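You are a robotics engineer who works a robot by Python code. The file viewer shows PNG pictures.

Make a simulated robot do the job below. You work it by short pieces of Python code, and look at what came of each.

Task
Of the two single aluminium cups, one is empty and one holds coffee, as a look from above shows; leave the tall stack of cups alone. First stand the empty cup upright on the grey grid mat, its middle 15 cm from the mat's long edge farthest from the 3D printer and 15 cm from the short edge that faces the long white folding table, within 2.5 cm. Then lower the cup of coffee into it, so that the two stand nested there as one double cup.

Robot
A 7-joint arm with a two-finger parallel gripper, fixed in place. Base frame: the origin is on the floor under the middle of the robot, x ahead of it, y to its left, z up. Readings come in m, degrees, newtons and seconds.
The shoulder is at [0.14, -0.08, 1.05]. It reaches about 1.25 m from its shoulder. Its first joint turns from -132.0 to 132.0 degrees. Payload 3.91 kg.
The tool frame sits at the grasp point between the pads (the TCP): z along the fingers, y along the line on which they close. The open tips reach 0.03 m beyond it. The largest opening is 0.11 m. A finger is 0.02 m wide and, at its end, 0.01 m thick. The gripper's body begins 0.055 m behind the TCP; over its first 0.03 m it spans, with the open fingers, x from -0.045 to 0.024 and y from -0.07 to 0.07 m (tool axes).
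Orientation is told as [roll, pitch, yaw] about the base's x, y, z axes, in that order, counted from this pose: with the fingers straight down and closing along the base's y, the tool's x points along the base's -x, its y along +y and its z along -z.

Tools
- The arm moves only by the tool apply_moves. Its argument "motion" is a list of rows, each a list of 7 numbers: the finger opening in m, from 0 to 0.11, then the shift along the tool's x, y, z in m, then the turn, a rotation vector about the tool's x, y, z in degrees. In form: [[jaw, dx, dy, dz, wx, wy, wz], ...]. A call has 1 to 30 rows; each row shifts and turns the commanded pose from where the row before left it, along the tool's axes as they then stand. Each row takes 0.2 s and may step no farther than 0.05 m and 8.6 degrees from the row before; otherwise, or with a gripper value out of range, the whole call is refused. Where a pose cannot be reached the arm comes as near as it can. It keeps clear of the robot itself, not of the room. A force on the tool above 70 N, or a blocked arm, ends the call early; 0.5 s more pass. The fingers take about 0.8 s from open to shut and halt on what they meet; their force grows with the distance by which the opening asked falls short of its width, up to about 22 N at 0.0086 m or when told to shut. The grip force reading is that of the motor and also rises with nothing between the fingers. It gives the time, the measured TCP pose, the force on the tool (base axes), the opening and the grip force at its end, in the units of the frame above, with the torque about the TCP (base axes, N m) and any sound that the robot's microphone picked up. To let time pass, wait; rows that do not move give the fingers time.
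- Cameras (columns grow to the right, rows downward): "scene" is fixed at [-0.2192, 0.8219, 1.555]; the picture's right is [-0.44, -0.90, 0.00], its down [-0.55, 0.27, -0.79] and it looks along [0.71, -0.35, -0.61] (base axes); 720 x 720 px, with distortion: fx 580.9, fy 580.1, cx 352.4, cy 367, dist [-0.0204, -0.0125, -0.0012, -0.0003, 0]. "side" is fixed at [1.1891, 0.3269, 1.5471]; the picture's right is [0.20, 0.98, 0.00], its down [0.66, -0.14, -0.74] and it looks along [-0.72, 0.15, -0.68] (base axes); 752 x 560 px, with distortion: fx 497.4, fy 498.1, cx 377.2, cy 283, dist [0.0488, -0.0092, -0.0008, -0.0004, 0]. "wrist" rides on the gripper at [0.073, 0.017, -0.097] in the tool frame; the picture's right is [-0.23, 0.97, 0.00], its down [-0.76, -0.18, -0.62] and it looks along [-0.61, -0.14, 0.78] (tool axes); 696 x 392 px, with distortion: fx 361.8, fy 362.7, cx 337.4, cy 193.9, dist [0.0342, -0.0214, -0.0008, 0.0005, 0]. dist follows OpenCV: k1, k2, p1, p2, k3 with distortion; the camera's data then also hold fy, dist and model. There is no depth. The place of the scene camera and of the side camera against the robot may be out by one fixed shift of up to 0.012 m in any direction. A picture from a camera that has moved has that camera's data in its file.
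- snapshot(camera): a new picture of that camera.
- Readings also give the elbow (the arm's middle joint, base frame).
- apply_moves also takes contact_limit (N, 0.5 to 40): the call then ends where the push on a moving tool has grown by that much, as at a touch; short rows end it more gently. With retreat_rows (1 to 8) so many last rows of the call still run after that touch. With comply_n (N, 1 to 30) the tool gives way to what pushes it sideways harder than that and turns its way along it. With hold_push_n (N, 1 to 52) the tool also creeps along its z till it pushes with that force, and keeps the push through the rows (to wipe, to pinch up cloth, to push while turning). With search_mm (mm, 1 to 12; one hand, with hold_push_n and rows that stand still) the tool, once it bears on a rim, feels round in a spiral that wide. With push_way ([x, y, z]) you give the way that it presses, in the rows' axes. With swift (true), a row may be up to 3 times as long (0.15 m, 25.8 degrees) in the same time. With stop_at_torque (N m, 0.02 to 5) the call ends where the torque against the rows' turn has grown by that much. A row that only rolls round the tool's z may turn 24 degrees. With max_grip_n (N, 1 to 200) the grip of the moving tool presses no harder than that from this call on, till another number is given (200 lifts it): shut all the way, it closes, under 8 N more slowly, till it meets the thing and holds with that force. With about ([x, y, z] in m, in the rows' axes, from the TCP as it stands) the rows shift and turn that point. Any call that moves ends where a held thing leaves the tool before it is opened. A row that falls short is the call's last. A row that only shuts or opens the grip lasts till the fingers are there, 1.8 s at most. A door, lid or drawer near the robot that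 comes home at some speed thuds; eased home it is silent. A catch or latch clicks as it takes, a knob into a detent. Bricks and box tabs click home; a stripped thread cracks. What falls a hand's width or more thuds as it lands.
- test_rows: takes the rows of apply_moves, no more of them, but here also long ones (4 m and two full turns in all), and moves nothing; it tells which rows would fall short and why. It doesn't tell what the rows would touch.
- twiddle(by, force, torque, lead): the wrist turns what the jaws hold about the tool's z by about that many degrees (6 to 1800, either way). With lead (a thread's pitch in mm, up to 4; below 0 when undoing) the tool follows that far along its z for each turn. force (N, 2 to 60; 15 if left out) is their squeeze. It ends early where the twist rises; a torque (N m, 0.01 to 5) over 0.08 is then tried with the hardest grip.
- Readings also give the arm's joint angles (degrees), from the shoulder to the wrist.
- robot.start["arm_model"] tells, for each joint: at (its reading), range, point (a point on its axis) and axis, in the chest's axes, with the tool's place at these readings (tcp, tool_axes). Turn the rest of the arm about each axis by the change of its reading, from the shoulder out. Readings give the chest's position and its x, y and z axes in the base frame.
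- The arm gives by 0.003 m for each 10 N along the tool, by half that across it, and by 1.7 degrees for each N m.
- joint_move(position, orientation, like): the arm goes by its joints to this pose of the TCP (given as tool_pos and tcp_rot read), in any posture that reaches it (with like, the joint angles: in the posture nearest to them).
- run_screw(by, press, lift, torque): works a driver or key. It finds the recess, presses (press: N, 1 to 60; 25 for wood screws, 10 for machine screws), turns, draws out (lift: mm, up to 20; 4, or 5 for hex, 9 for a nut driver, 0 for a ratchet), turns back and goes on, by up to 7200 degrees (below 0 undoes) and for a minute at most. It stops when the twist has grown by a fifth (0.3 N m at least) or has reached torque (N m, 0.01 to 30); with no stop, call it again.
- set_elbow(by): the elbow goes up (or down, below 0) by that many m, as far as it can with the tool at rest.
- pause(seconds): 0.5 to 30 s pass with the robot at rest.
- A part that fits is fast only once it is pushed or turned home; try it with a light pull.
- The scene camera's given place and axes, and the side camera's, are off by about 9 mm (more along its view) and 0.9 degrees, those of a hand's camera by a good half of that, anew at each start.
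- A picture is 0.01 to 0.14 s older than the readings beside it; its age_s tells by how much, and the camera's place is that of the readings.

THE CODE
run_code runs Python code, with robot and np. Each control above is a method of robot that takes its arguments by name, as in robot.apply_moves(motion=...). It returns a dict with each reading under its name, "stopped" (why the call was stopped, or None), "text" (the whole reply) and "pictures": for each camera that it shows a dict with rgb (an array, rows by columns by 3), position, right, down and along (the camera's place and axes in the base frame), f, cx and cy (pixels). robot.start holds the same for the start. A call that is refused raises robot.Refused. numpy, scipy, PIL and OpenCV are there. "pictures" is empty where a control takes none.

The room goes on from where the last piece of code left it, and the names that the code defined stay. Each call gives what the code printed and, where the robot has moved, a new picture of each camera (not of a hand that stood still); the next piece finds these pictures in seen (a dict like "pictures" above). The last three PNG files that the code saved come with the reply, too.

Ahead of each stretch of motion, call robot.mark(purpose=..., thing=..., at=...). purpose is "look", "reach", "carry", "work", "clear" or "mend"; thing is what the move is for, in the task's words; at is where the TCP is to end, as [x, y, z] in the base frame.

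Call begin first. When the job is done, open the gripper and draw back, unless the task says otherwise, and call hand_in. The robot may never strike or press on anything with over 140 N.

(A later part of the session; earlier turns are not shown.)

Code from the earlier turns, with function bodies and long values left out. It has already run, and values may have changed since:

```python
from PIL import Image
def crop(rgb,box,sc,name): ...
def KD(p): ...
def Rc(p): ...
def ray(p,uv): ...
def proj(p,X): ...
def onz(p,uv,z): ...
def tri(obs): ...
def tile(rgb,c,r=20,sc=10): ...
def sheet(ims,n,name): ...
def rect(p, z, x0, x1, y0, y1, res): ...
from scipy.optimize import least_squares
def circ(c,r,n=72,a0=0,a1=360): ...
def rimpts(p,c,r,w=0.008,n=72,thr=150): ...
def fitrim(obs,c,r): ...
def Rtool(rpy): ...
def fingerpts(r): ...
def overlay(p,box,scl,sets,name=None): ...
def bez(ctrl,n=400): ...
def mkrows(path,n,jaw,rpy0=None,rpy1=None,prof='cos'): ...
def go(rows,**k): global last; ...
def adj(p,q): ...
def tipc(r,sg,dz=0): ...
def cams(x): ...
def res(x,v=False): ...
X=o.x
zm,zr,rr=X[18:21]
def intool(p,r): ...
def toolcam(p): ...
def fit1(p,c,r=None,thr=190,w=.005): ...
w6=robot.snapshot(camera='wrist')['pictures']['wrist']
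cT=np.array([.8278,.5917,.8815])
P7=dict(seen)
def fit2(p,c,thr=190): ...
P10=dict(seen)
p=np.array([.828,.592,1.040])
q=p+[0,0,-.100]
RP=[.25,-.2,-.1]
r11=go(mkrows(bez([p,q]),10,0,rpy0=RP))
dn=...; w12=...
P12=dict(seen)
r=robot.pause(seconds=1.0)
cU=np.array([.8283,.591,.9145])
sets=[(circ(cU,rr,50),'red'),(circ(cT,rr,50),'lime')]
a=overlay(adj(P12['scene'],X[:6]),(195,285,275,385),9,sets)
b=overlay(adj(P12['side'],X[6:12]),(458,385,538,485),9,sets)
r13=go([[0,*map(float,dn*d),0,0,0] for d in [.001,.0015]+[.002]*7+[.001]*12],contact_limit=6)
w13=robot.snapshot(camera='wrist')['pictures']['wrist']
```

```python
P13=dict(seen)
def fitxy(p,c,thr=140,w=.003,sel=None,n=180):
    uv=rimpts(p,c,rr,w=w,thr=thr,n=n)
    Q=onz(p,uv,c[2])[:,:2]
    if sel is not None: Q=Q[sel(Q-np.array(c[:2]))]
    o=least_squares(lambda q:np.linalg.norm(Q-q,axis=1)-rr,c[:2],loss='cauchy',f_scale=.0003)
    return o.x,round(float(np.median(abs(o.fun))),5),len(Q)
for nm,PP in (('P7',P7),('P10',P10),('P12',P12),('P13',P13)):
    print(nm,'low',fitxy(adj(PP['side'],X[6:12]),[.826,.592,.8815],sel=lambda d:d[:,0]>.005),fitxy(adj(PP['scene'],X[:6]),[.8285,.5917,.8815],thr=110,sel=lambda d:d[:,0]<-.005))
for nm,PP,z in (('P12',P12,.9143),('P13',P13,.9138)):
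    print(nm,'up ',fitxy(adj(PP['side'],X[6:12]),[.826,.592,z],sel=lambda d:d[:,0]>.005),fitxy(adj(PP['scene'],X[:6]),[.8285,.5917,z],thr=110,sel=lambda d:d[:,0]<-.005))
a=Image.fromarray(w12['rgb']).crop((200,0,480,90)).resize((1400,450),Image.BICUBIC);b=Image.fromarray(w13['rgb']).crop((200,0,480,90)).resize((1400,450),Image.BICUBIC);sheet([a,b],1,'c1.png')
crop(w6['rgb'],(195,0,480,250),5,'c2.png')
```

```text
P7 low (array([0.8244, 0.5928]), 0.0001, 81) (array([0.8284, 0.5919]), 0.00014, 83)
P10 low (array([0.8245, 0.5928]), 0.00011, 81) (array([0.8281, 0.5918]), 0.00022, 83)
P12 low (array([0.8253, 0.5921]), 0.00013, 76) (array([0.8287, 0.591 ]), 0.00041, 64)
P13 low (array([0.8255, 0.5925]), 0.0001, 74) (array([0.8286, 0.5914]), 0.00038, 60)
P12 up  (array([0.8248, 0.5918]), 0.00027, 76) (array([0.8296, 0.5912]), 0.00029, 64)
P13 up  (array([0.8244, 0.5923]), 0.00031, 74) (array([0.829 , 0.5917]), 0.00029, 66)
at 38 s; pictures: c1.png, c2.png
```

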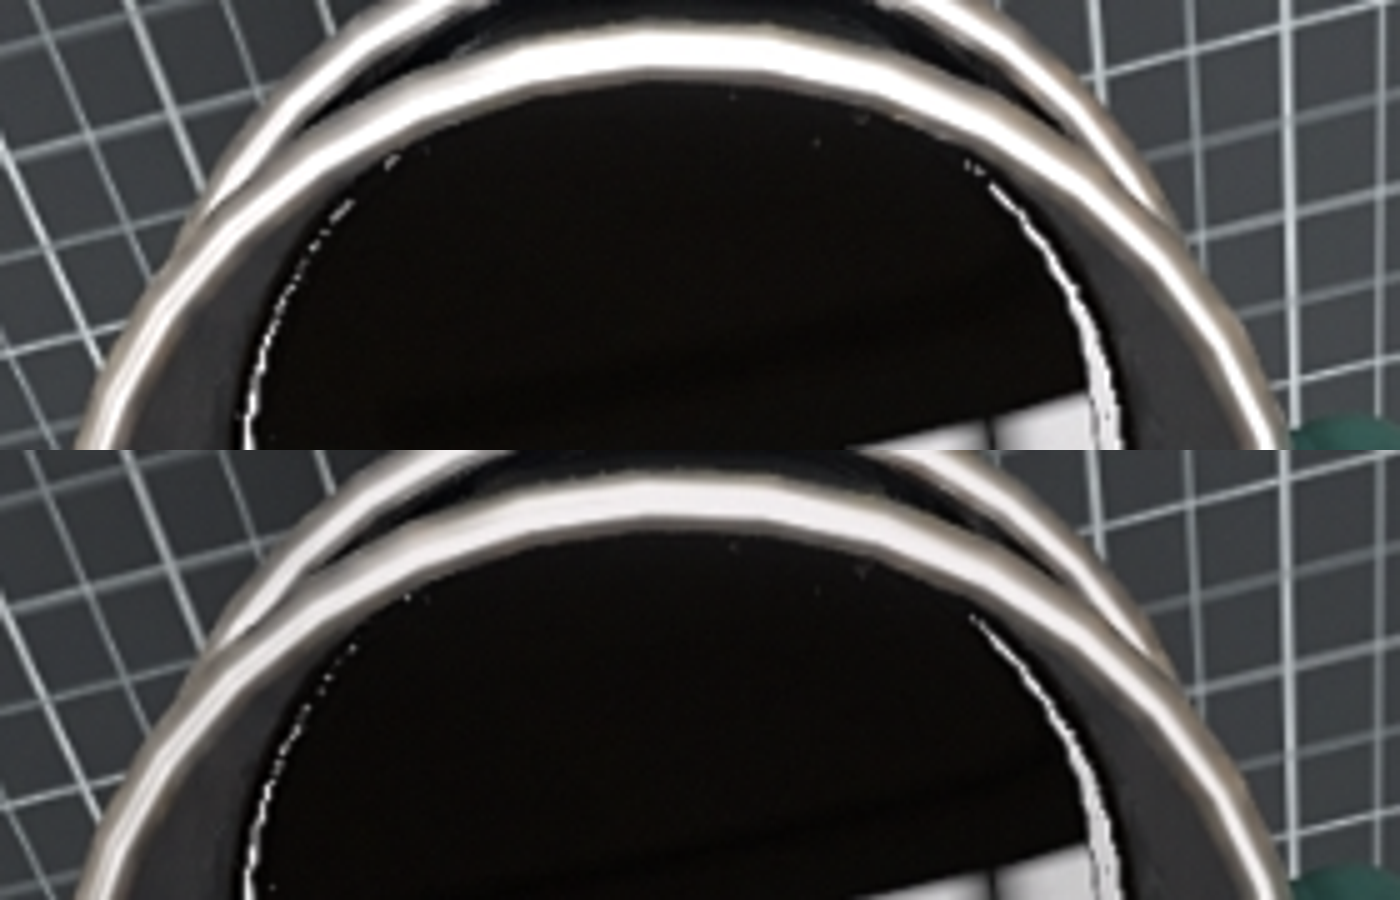

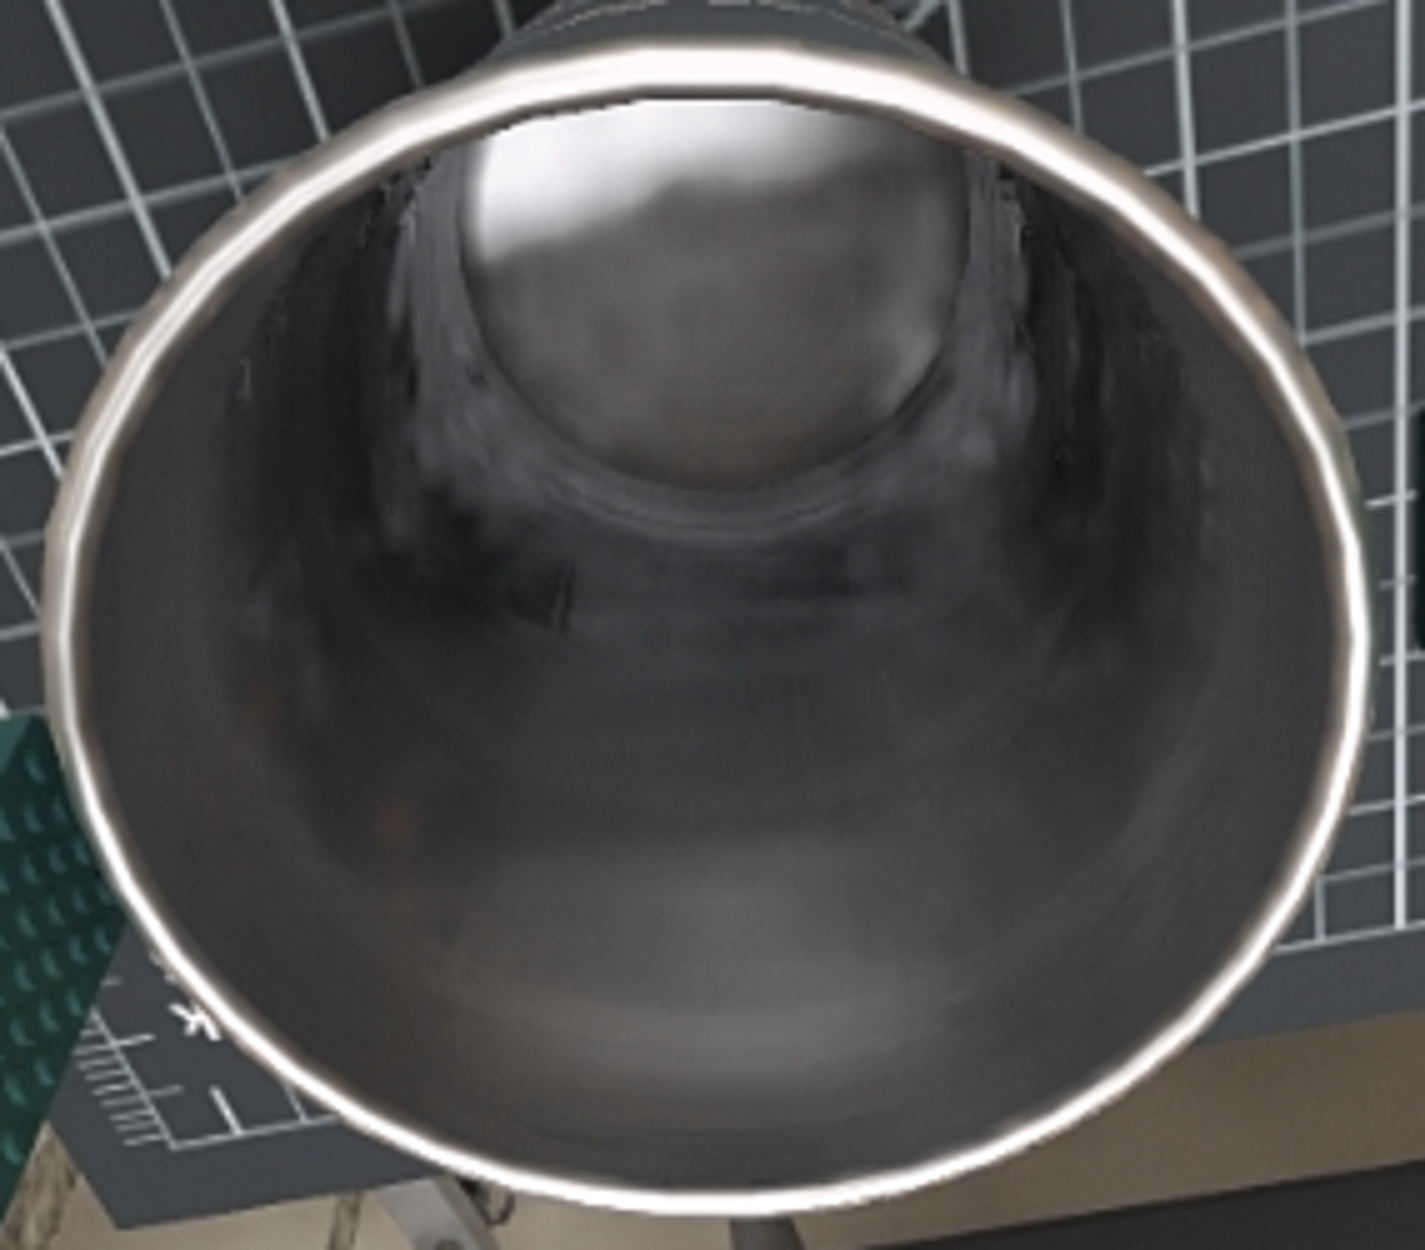

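```python
robot.mark(purpose="carry",thing="the cup of coffee",at=[.828,.591,.935])
r14=go([[0,*map(float,dn*d),0,0,0] for d in [.0007,.0007,.0007,0,0,0,0]])
w14=robot.snapshot(camera='wrist')['pictures']['wrist']
print(fit2(toolcam(w14),[0,0,-.022]));print(fit2(adj(w14,X[12:18]),np.array(r14['tool_pos'])-[0,0,.0225]))
```

```text
time: 39.2
tool_pos: [0.828, 0.5914, 0.9354]
tcp_rot: [0.3, -0.2, -0.1]
force: [0.1, -0.1, 0.1]
mean force: [-0.06, 0.27, 0.05]
torque: [-0.06, 0.0, -0.03]
width: 0.0895
gripper_force: 12.5
joint angles: [-37.2, 59.1, 16.1, 54.9, -14.9, 67.4, 51.5]
elbow: [0.5211, 0.2269, 1.2931]
joints allow a turn about the tool's z of: [140.0, -240.0]
chest position: [0.1389, 0.0003, 1.0495]
chest axes: [[1.0, -0.0002, -0.0001], [0.0002, 1.0, 0.0], [0.0001, 0.0, 1.0]]
stopped None
(array([ 0.0002, -0.0005, -0.0236]), np.float64(0.0002238685354808978), 82)
(array([0.8285, 0.5921, 0.9118]), np.float64(0.00027687197637991934), 83)
at 39 s; pictures: scene, wrist, side
```

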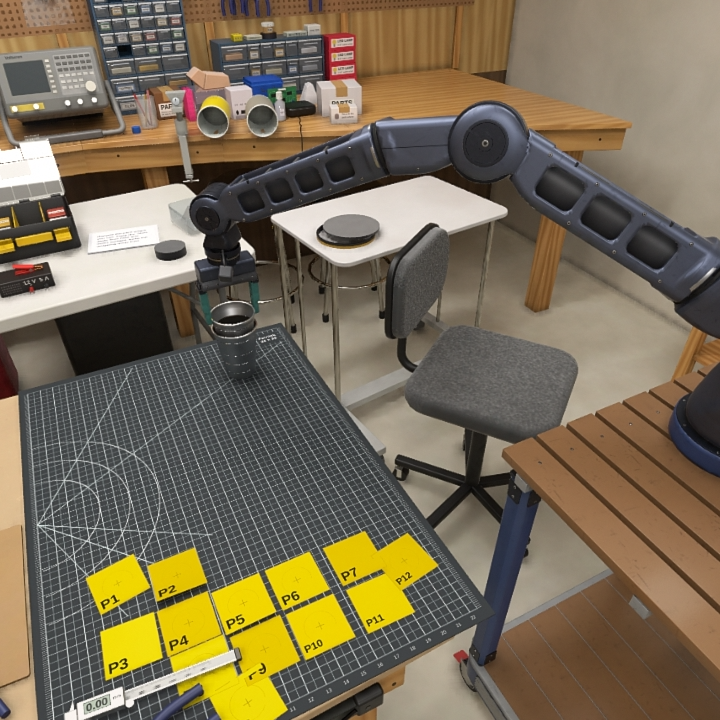

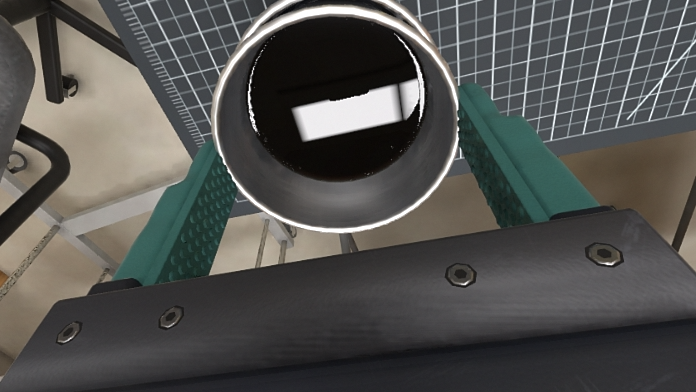

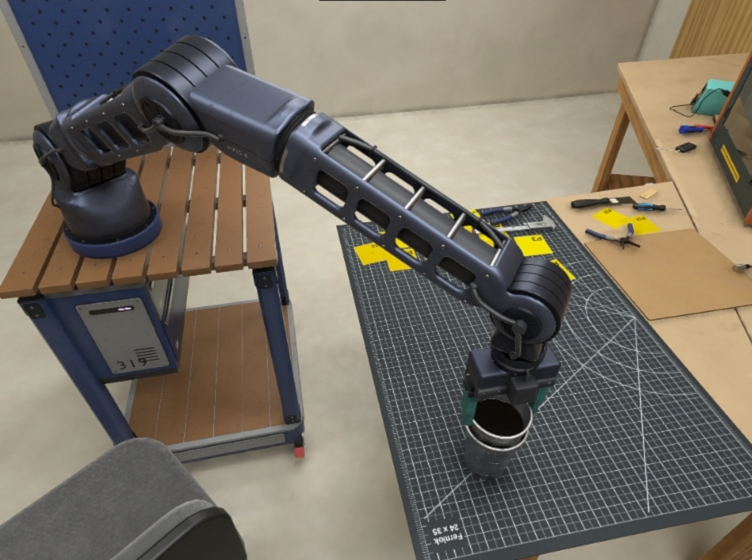

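```python
P14=dict(seen)
robot.mark(purpose="work",thing="the cup of coffee",at=[.828,.591,.934])
r15=go([[0,*map(float,dn*d),0,0,0] for d in [.0007,.0007,.0007,.0007,0,0,0,0]])
w15=robot.snapshot(camera='wrist')['pictures']['wrist']
print(fit2(toolcam(w15),[0,0,-.022]));print(fit2(adj(w15,X[12:18]),np.array(r15['tool_pos'])-[0,0,.0225]))
s15=robot.snapshot(camera='side')['pictures']['side'];c15=robot.snapshot(camera='scene')['pictures']['scene']
for PP in (P13,P14,{'side':s15,'scene':c15}):
    z=.913
    print('up ',fitxy(adj(PP['side'],X[6:12]),[.825,.592,z],sel=lambda d:d[:,0]>.005),fitxy(adj(PP['scene'],X[:6]),[.83,.5917,z],thr=110,sel=lambda d:d[:,0]<-.005),'low',fitxy(adj(PP['side'],X[6:12]),[.826,.592,.8815],sel=lambda d:d[:,0]>.005))
```

```text
time: 40.9
tool_pos: [0.8275, 0.5913, 0.9358]
tcp_rot: [0.3, -0.2, -0.1]
force: [-0.4, -1.2, 5.5]
mean force: [-0.08, -0.35, 5.61]
torque: [-0.03, 0.03, 0.02]
width: 0.0895
gripper_force: 12.9
joint angles: [-37.2, 59.2, 16.1, 54.9, -14.9, 67.3, 51.5]
elbow: [0.5183, 0.225, 1.2904]
joints allow a turn about the tool's z of: [140.0, -240.0]
chest position: [0.1388, 0.0002, 1.0495]
chest axes: [[1.0, -0.0002, 0.0001], [0.0002, 1.0, 0.0001], [-0.0001, -0.0001, 1.0]]
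stopped None
(array([ 0.0004, -0.0005, -0.0238]), np.float64(0.00021057251693486212), 83)
(array([0.8287, 0.5913, 0.9117]), np.float64(0.00026965400473642764), 82)
up  (array([0.824 , 0.5926]), 0.0003, 74) (array([0.8302, 0.5915]), 0.00033, 67) low (array([0.8255, 0.5925]), 0.0001, 74)
up  (array([0.8244, 0.5924]), 0.00026, 75) (array([0.8293, 0.5905]), 0.00024, 55) low (array([0.8256, 0.5925]), 0.00012, 73)
up  (array([0.8248, 0.5923]), 0.00021, 73) (array([0.8285, 0.5913]), 0.00029, 65) low (array([0.8257, 0.5926]), 0.0001, 72)
at 41 s; pictures: scene, wrist, side
```

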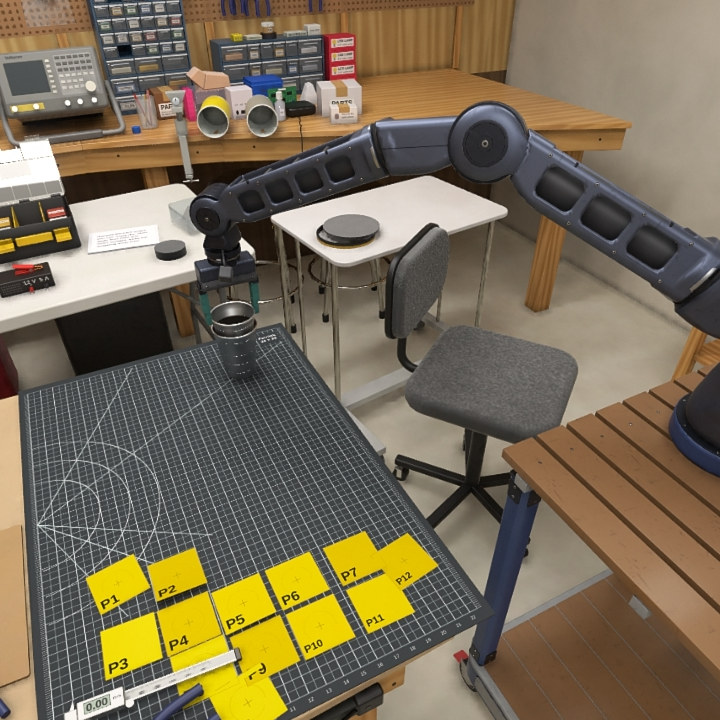

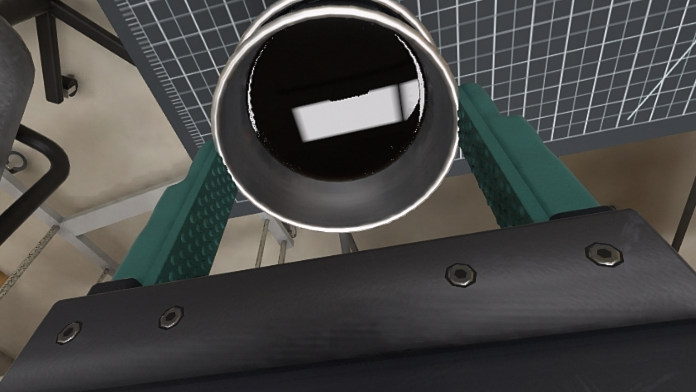

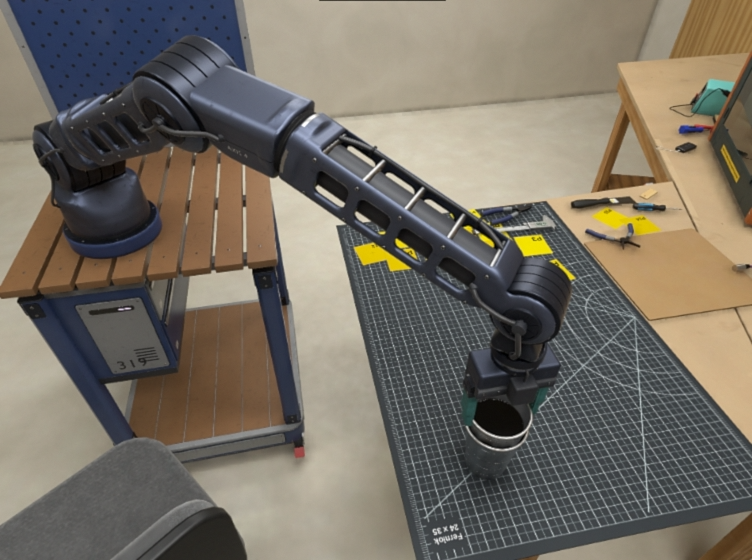

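```python
p=np.array([.828,.5913,.933]);q=np.array([.79,.545,1.085])
robot.mark(purpose="clear",thing="the cup of coffee",at=q.tolist())
rows=[[.11,0,0,0,0,0,0],[.11,0,0,0,0,0,0]]+mkrows(bez([p,p+[0,0,.07],p+[0,0,.11],q]),9,.11,rpy0=RP)
r16=go(rows)
```

```text
time: 44.8
tool_pos: [0.789, 0.546, 1.0816]
tcp_rot: [0.3, -0.3, -0.1]
force: [0.0, -0.4, 0.7]
torque: [0.04, -0.02, 0.02]
width: 0.1097
gripper_force: 0.1
joint angles: [-35.3, 45.7, 16.7, 63.5, -12.4, 72.0, 51.0]
elbow: [0.4734, 0.1673, 1.3966]
joints allow a turn about the tool's z of: [140.0, -240.0]
chest position: [0.1389, 0.0003, 1.0495]
chest axes: [[1.0, -0.0002, -0.0001], [0.0002, 1.0, 0.0], [0.0001, 0.0, 1.0]]
stopped None
at 45 s; pictures: scene, wrist, side
```

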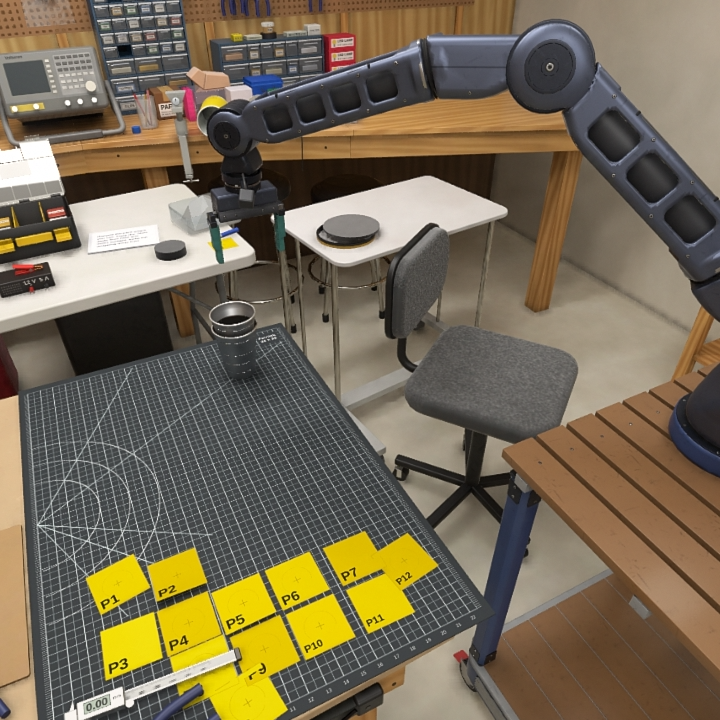

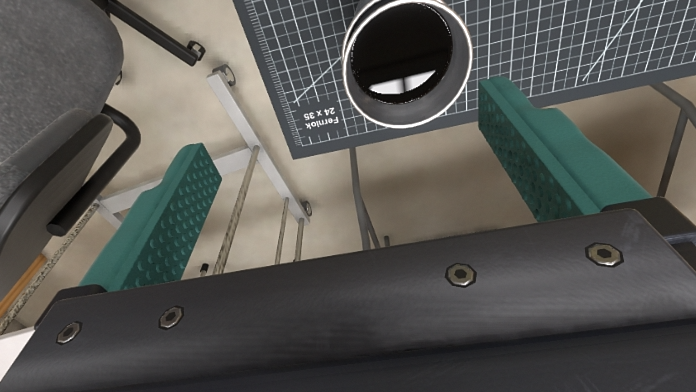

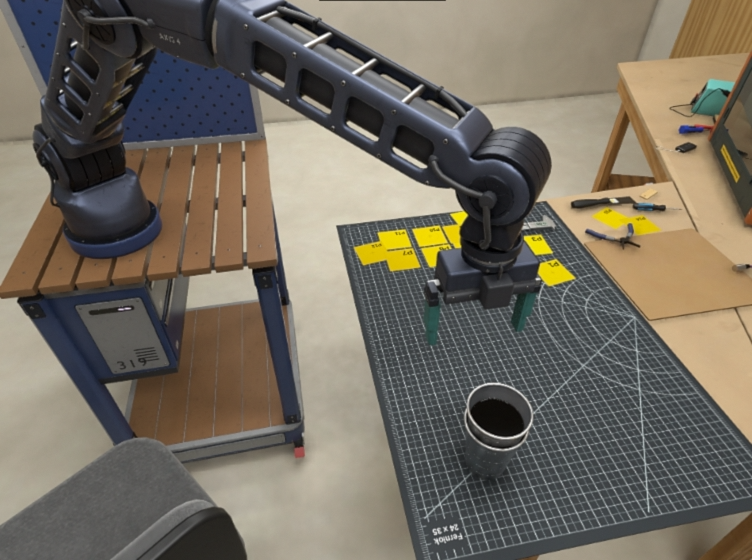

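```python
PF=dict(seen);wF=adj(PF['wrist'],X[12:18])
c=fit1(wF,[.828,.5915,.9125],w=.003)[0];print(c)
e=onz(wF,[(233,0),(293.5,159),(470,122.5),(690,77)],zm);print(e)
print('to long edge',c[1]-e[:2,1].mean(),'to short edge',e[1:,0].mean()-c[0])
sets=[(circ([.8283,.5914,.9125],rr,50),'red'),(circ([.8283,.5914,.8815],rr,50),'lime')]
a=overlay(adj(PF['scene'],X[:6]),(190,280,280,390),8,sets);b=overlay(adj(PF['side'],X[6:12]),(453,375,543,485),8,[]);sheet([a,b],2,'c1.png')
```

```text
[0.8288 0.5925 0.9111]
[[0.7752 0.4421 0.7605]
 [0.9769 0.4426 0.7605]
 [0.9776 0.6808 0.7605]
 [0.9786 0.9338 0.7605]]
to long edge 0.15020881585327528 to short edge 0.14889461075248622
at 45 s; pictures: c1.png
```

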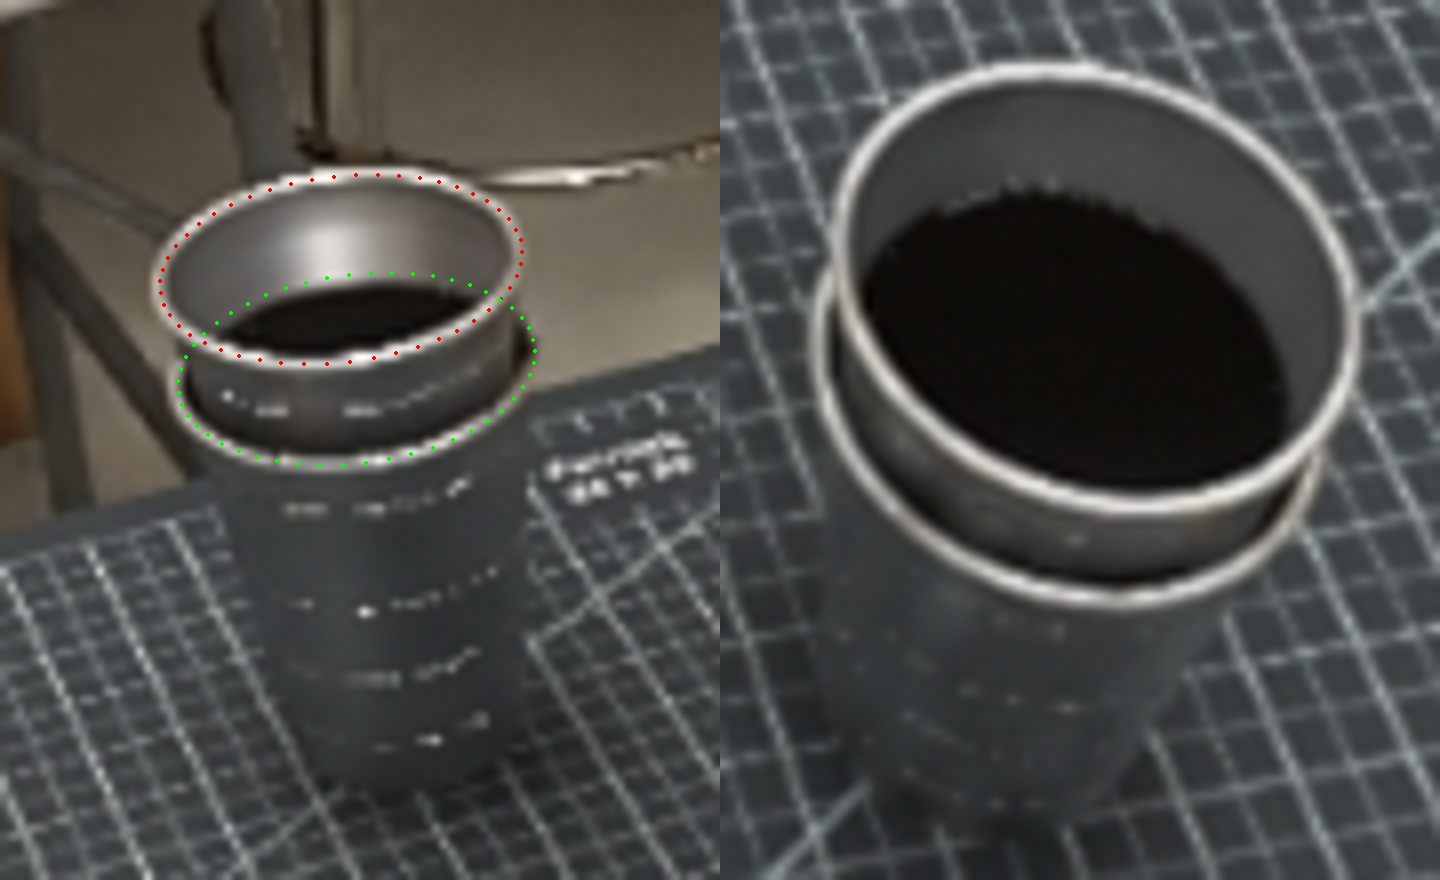

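Request:
hand_in()

```text
Handed in.
```

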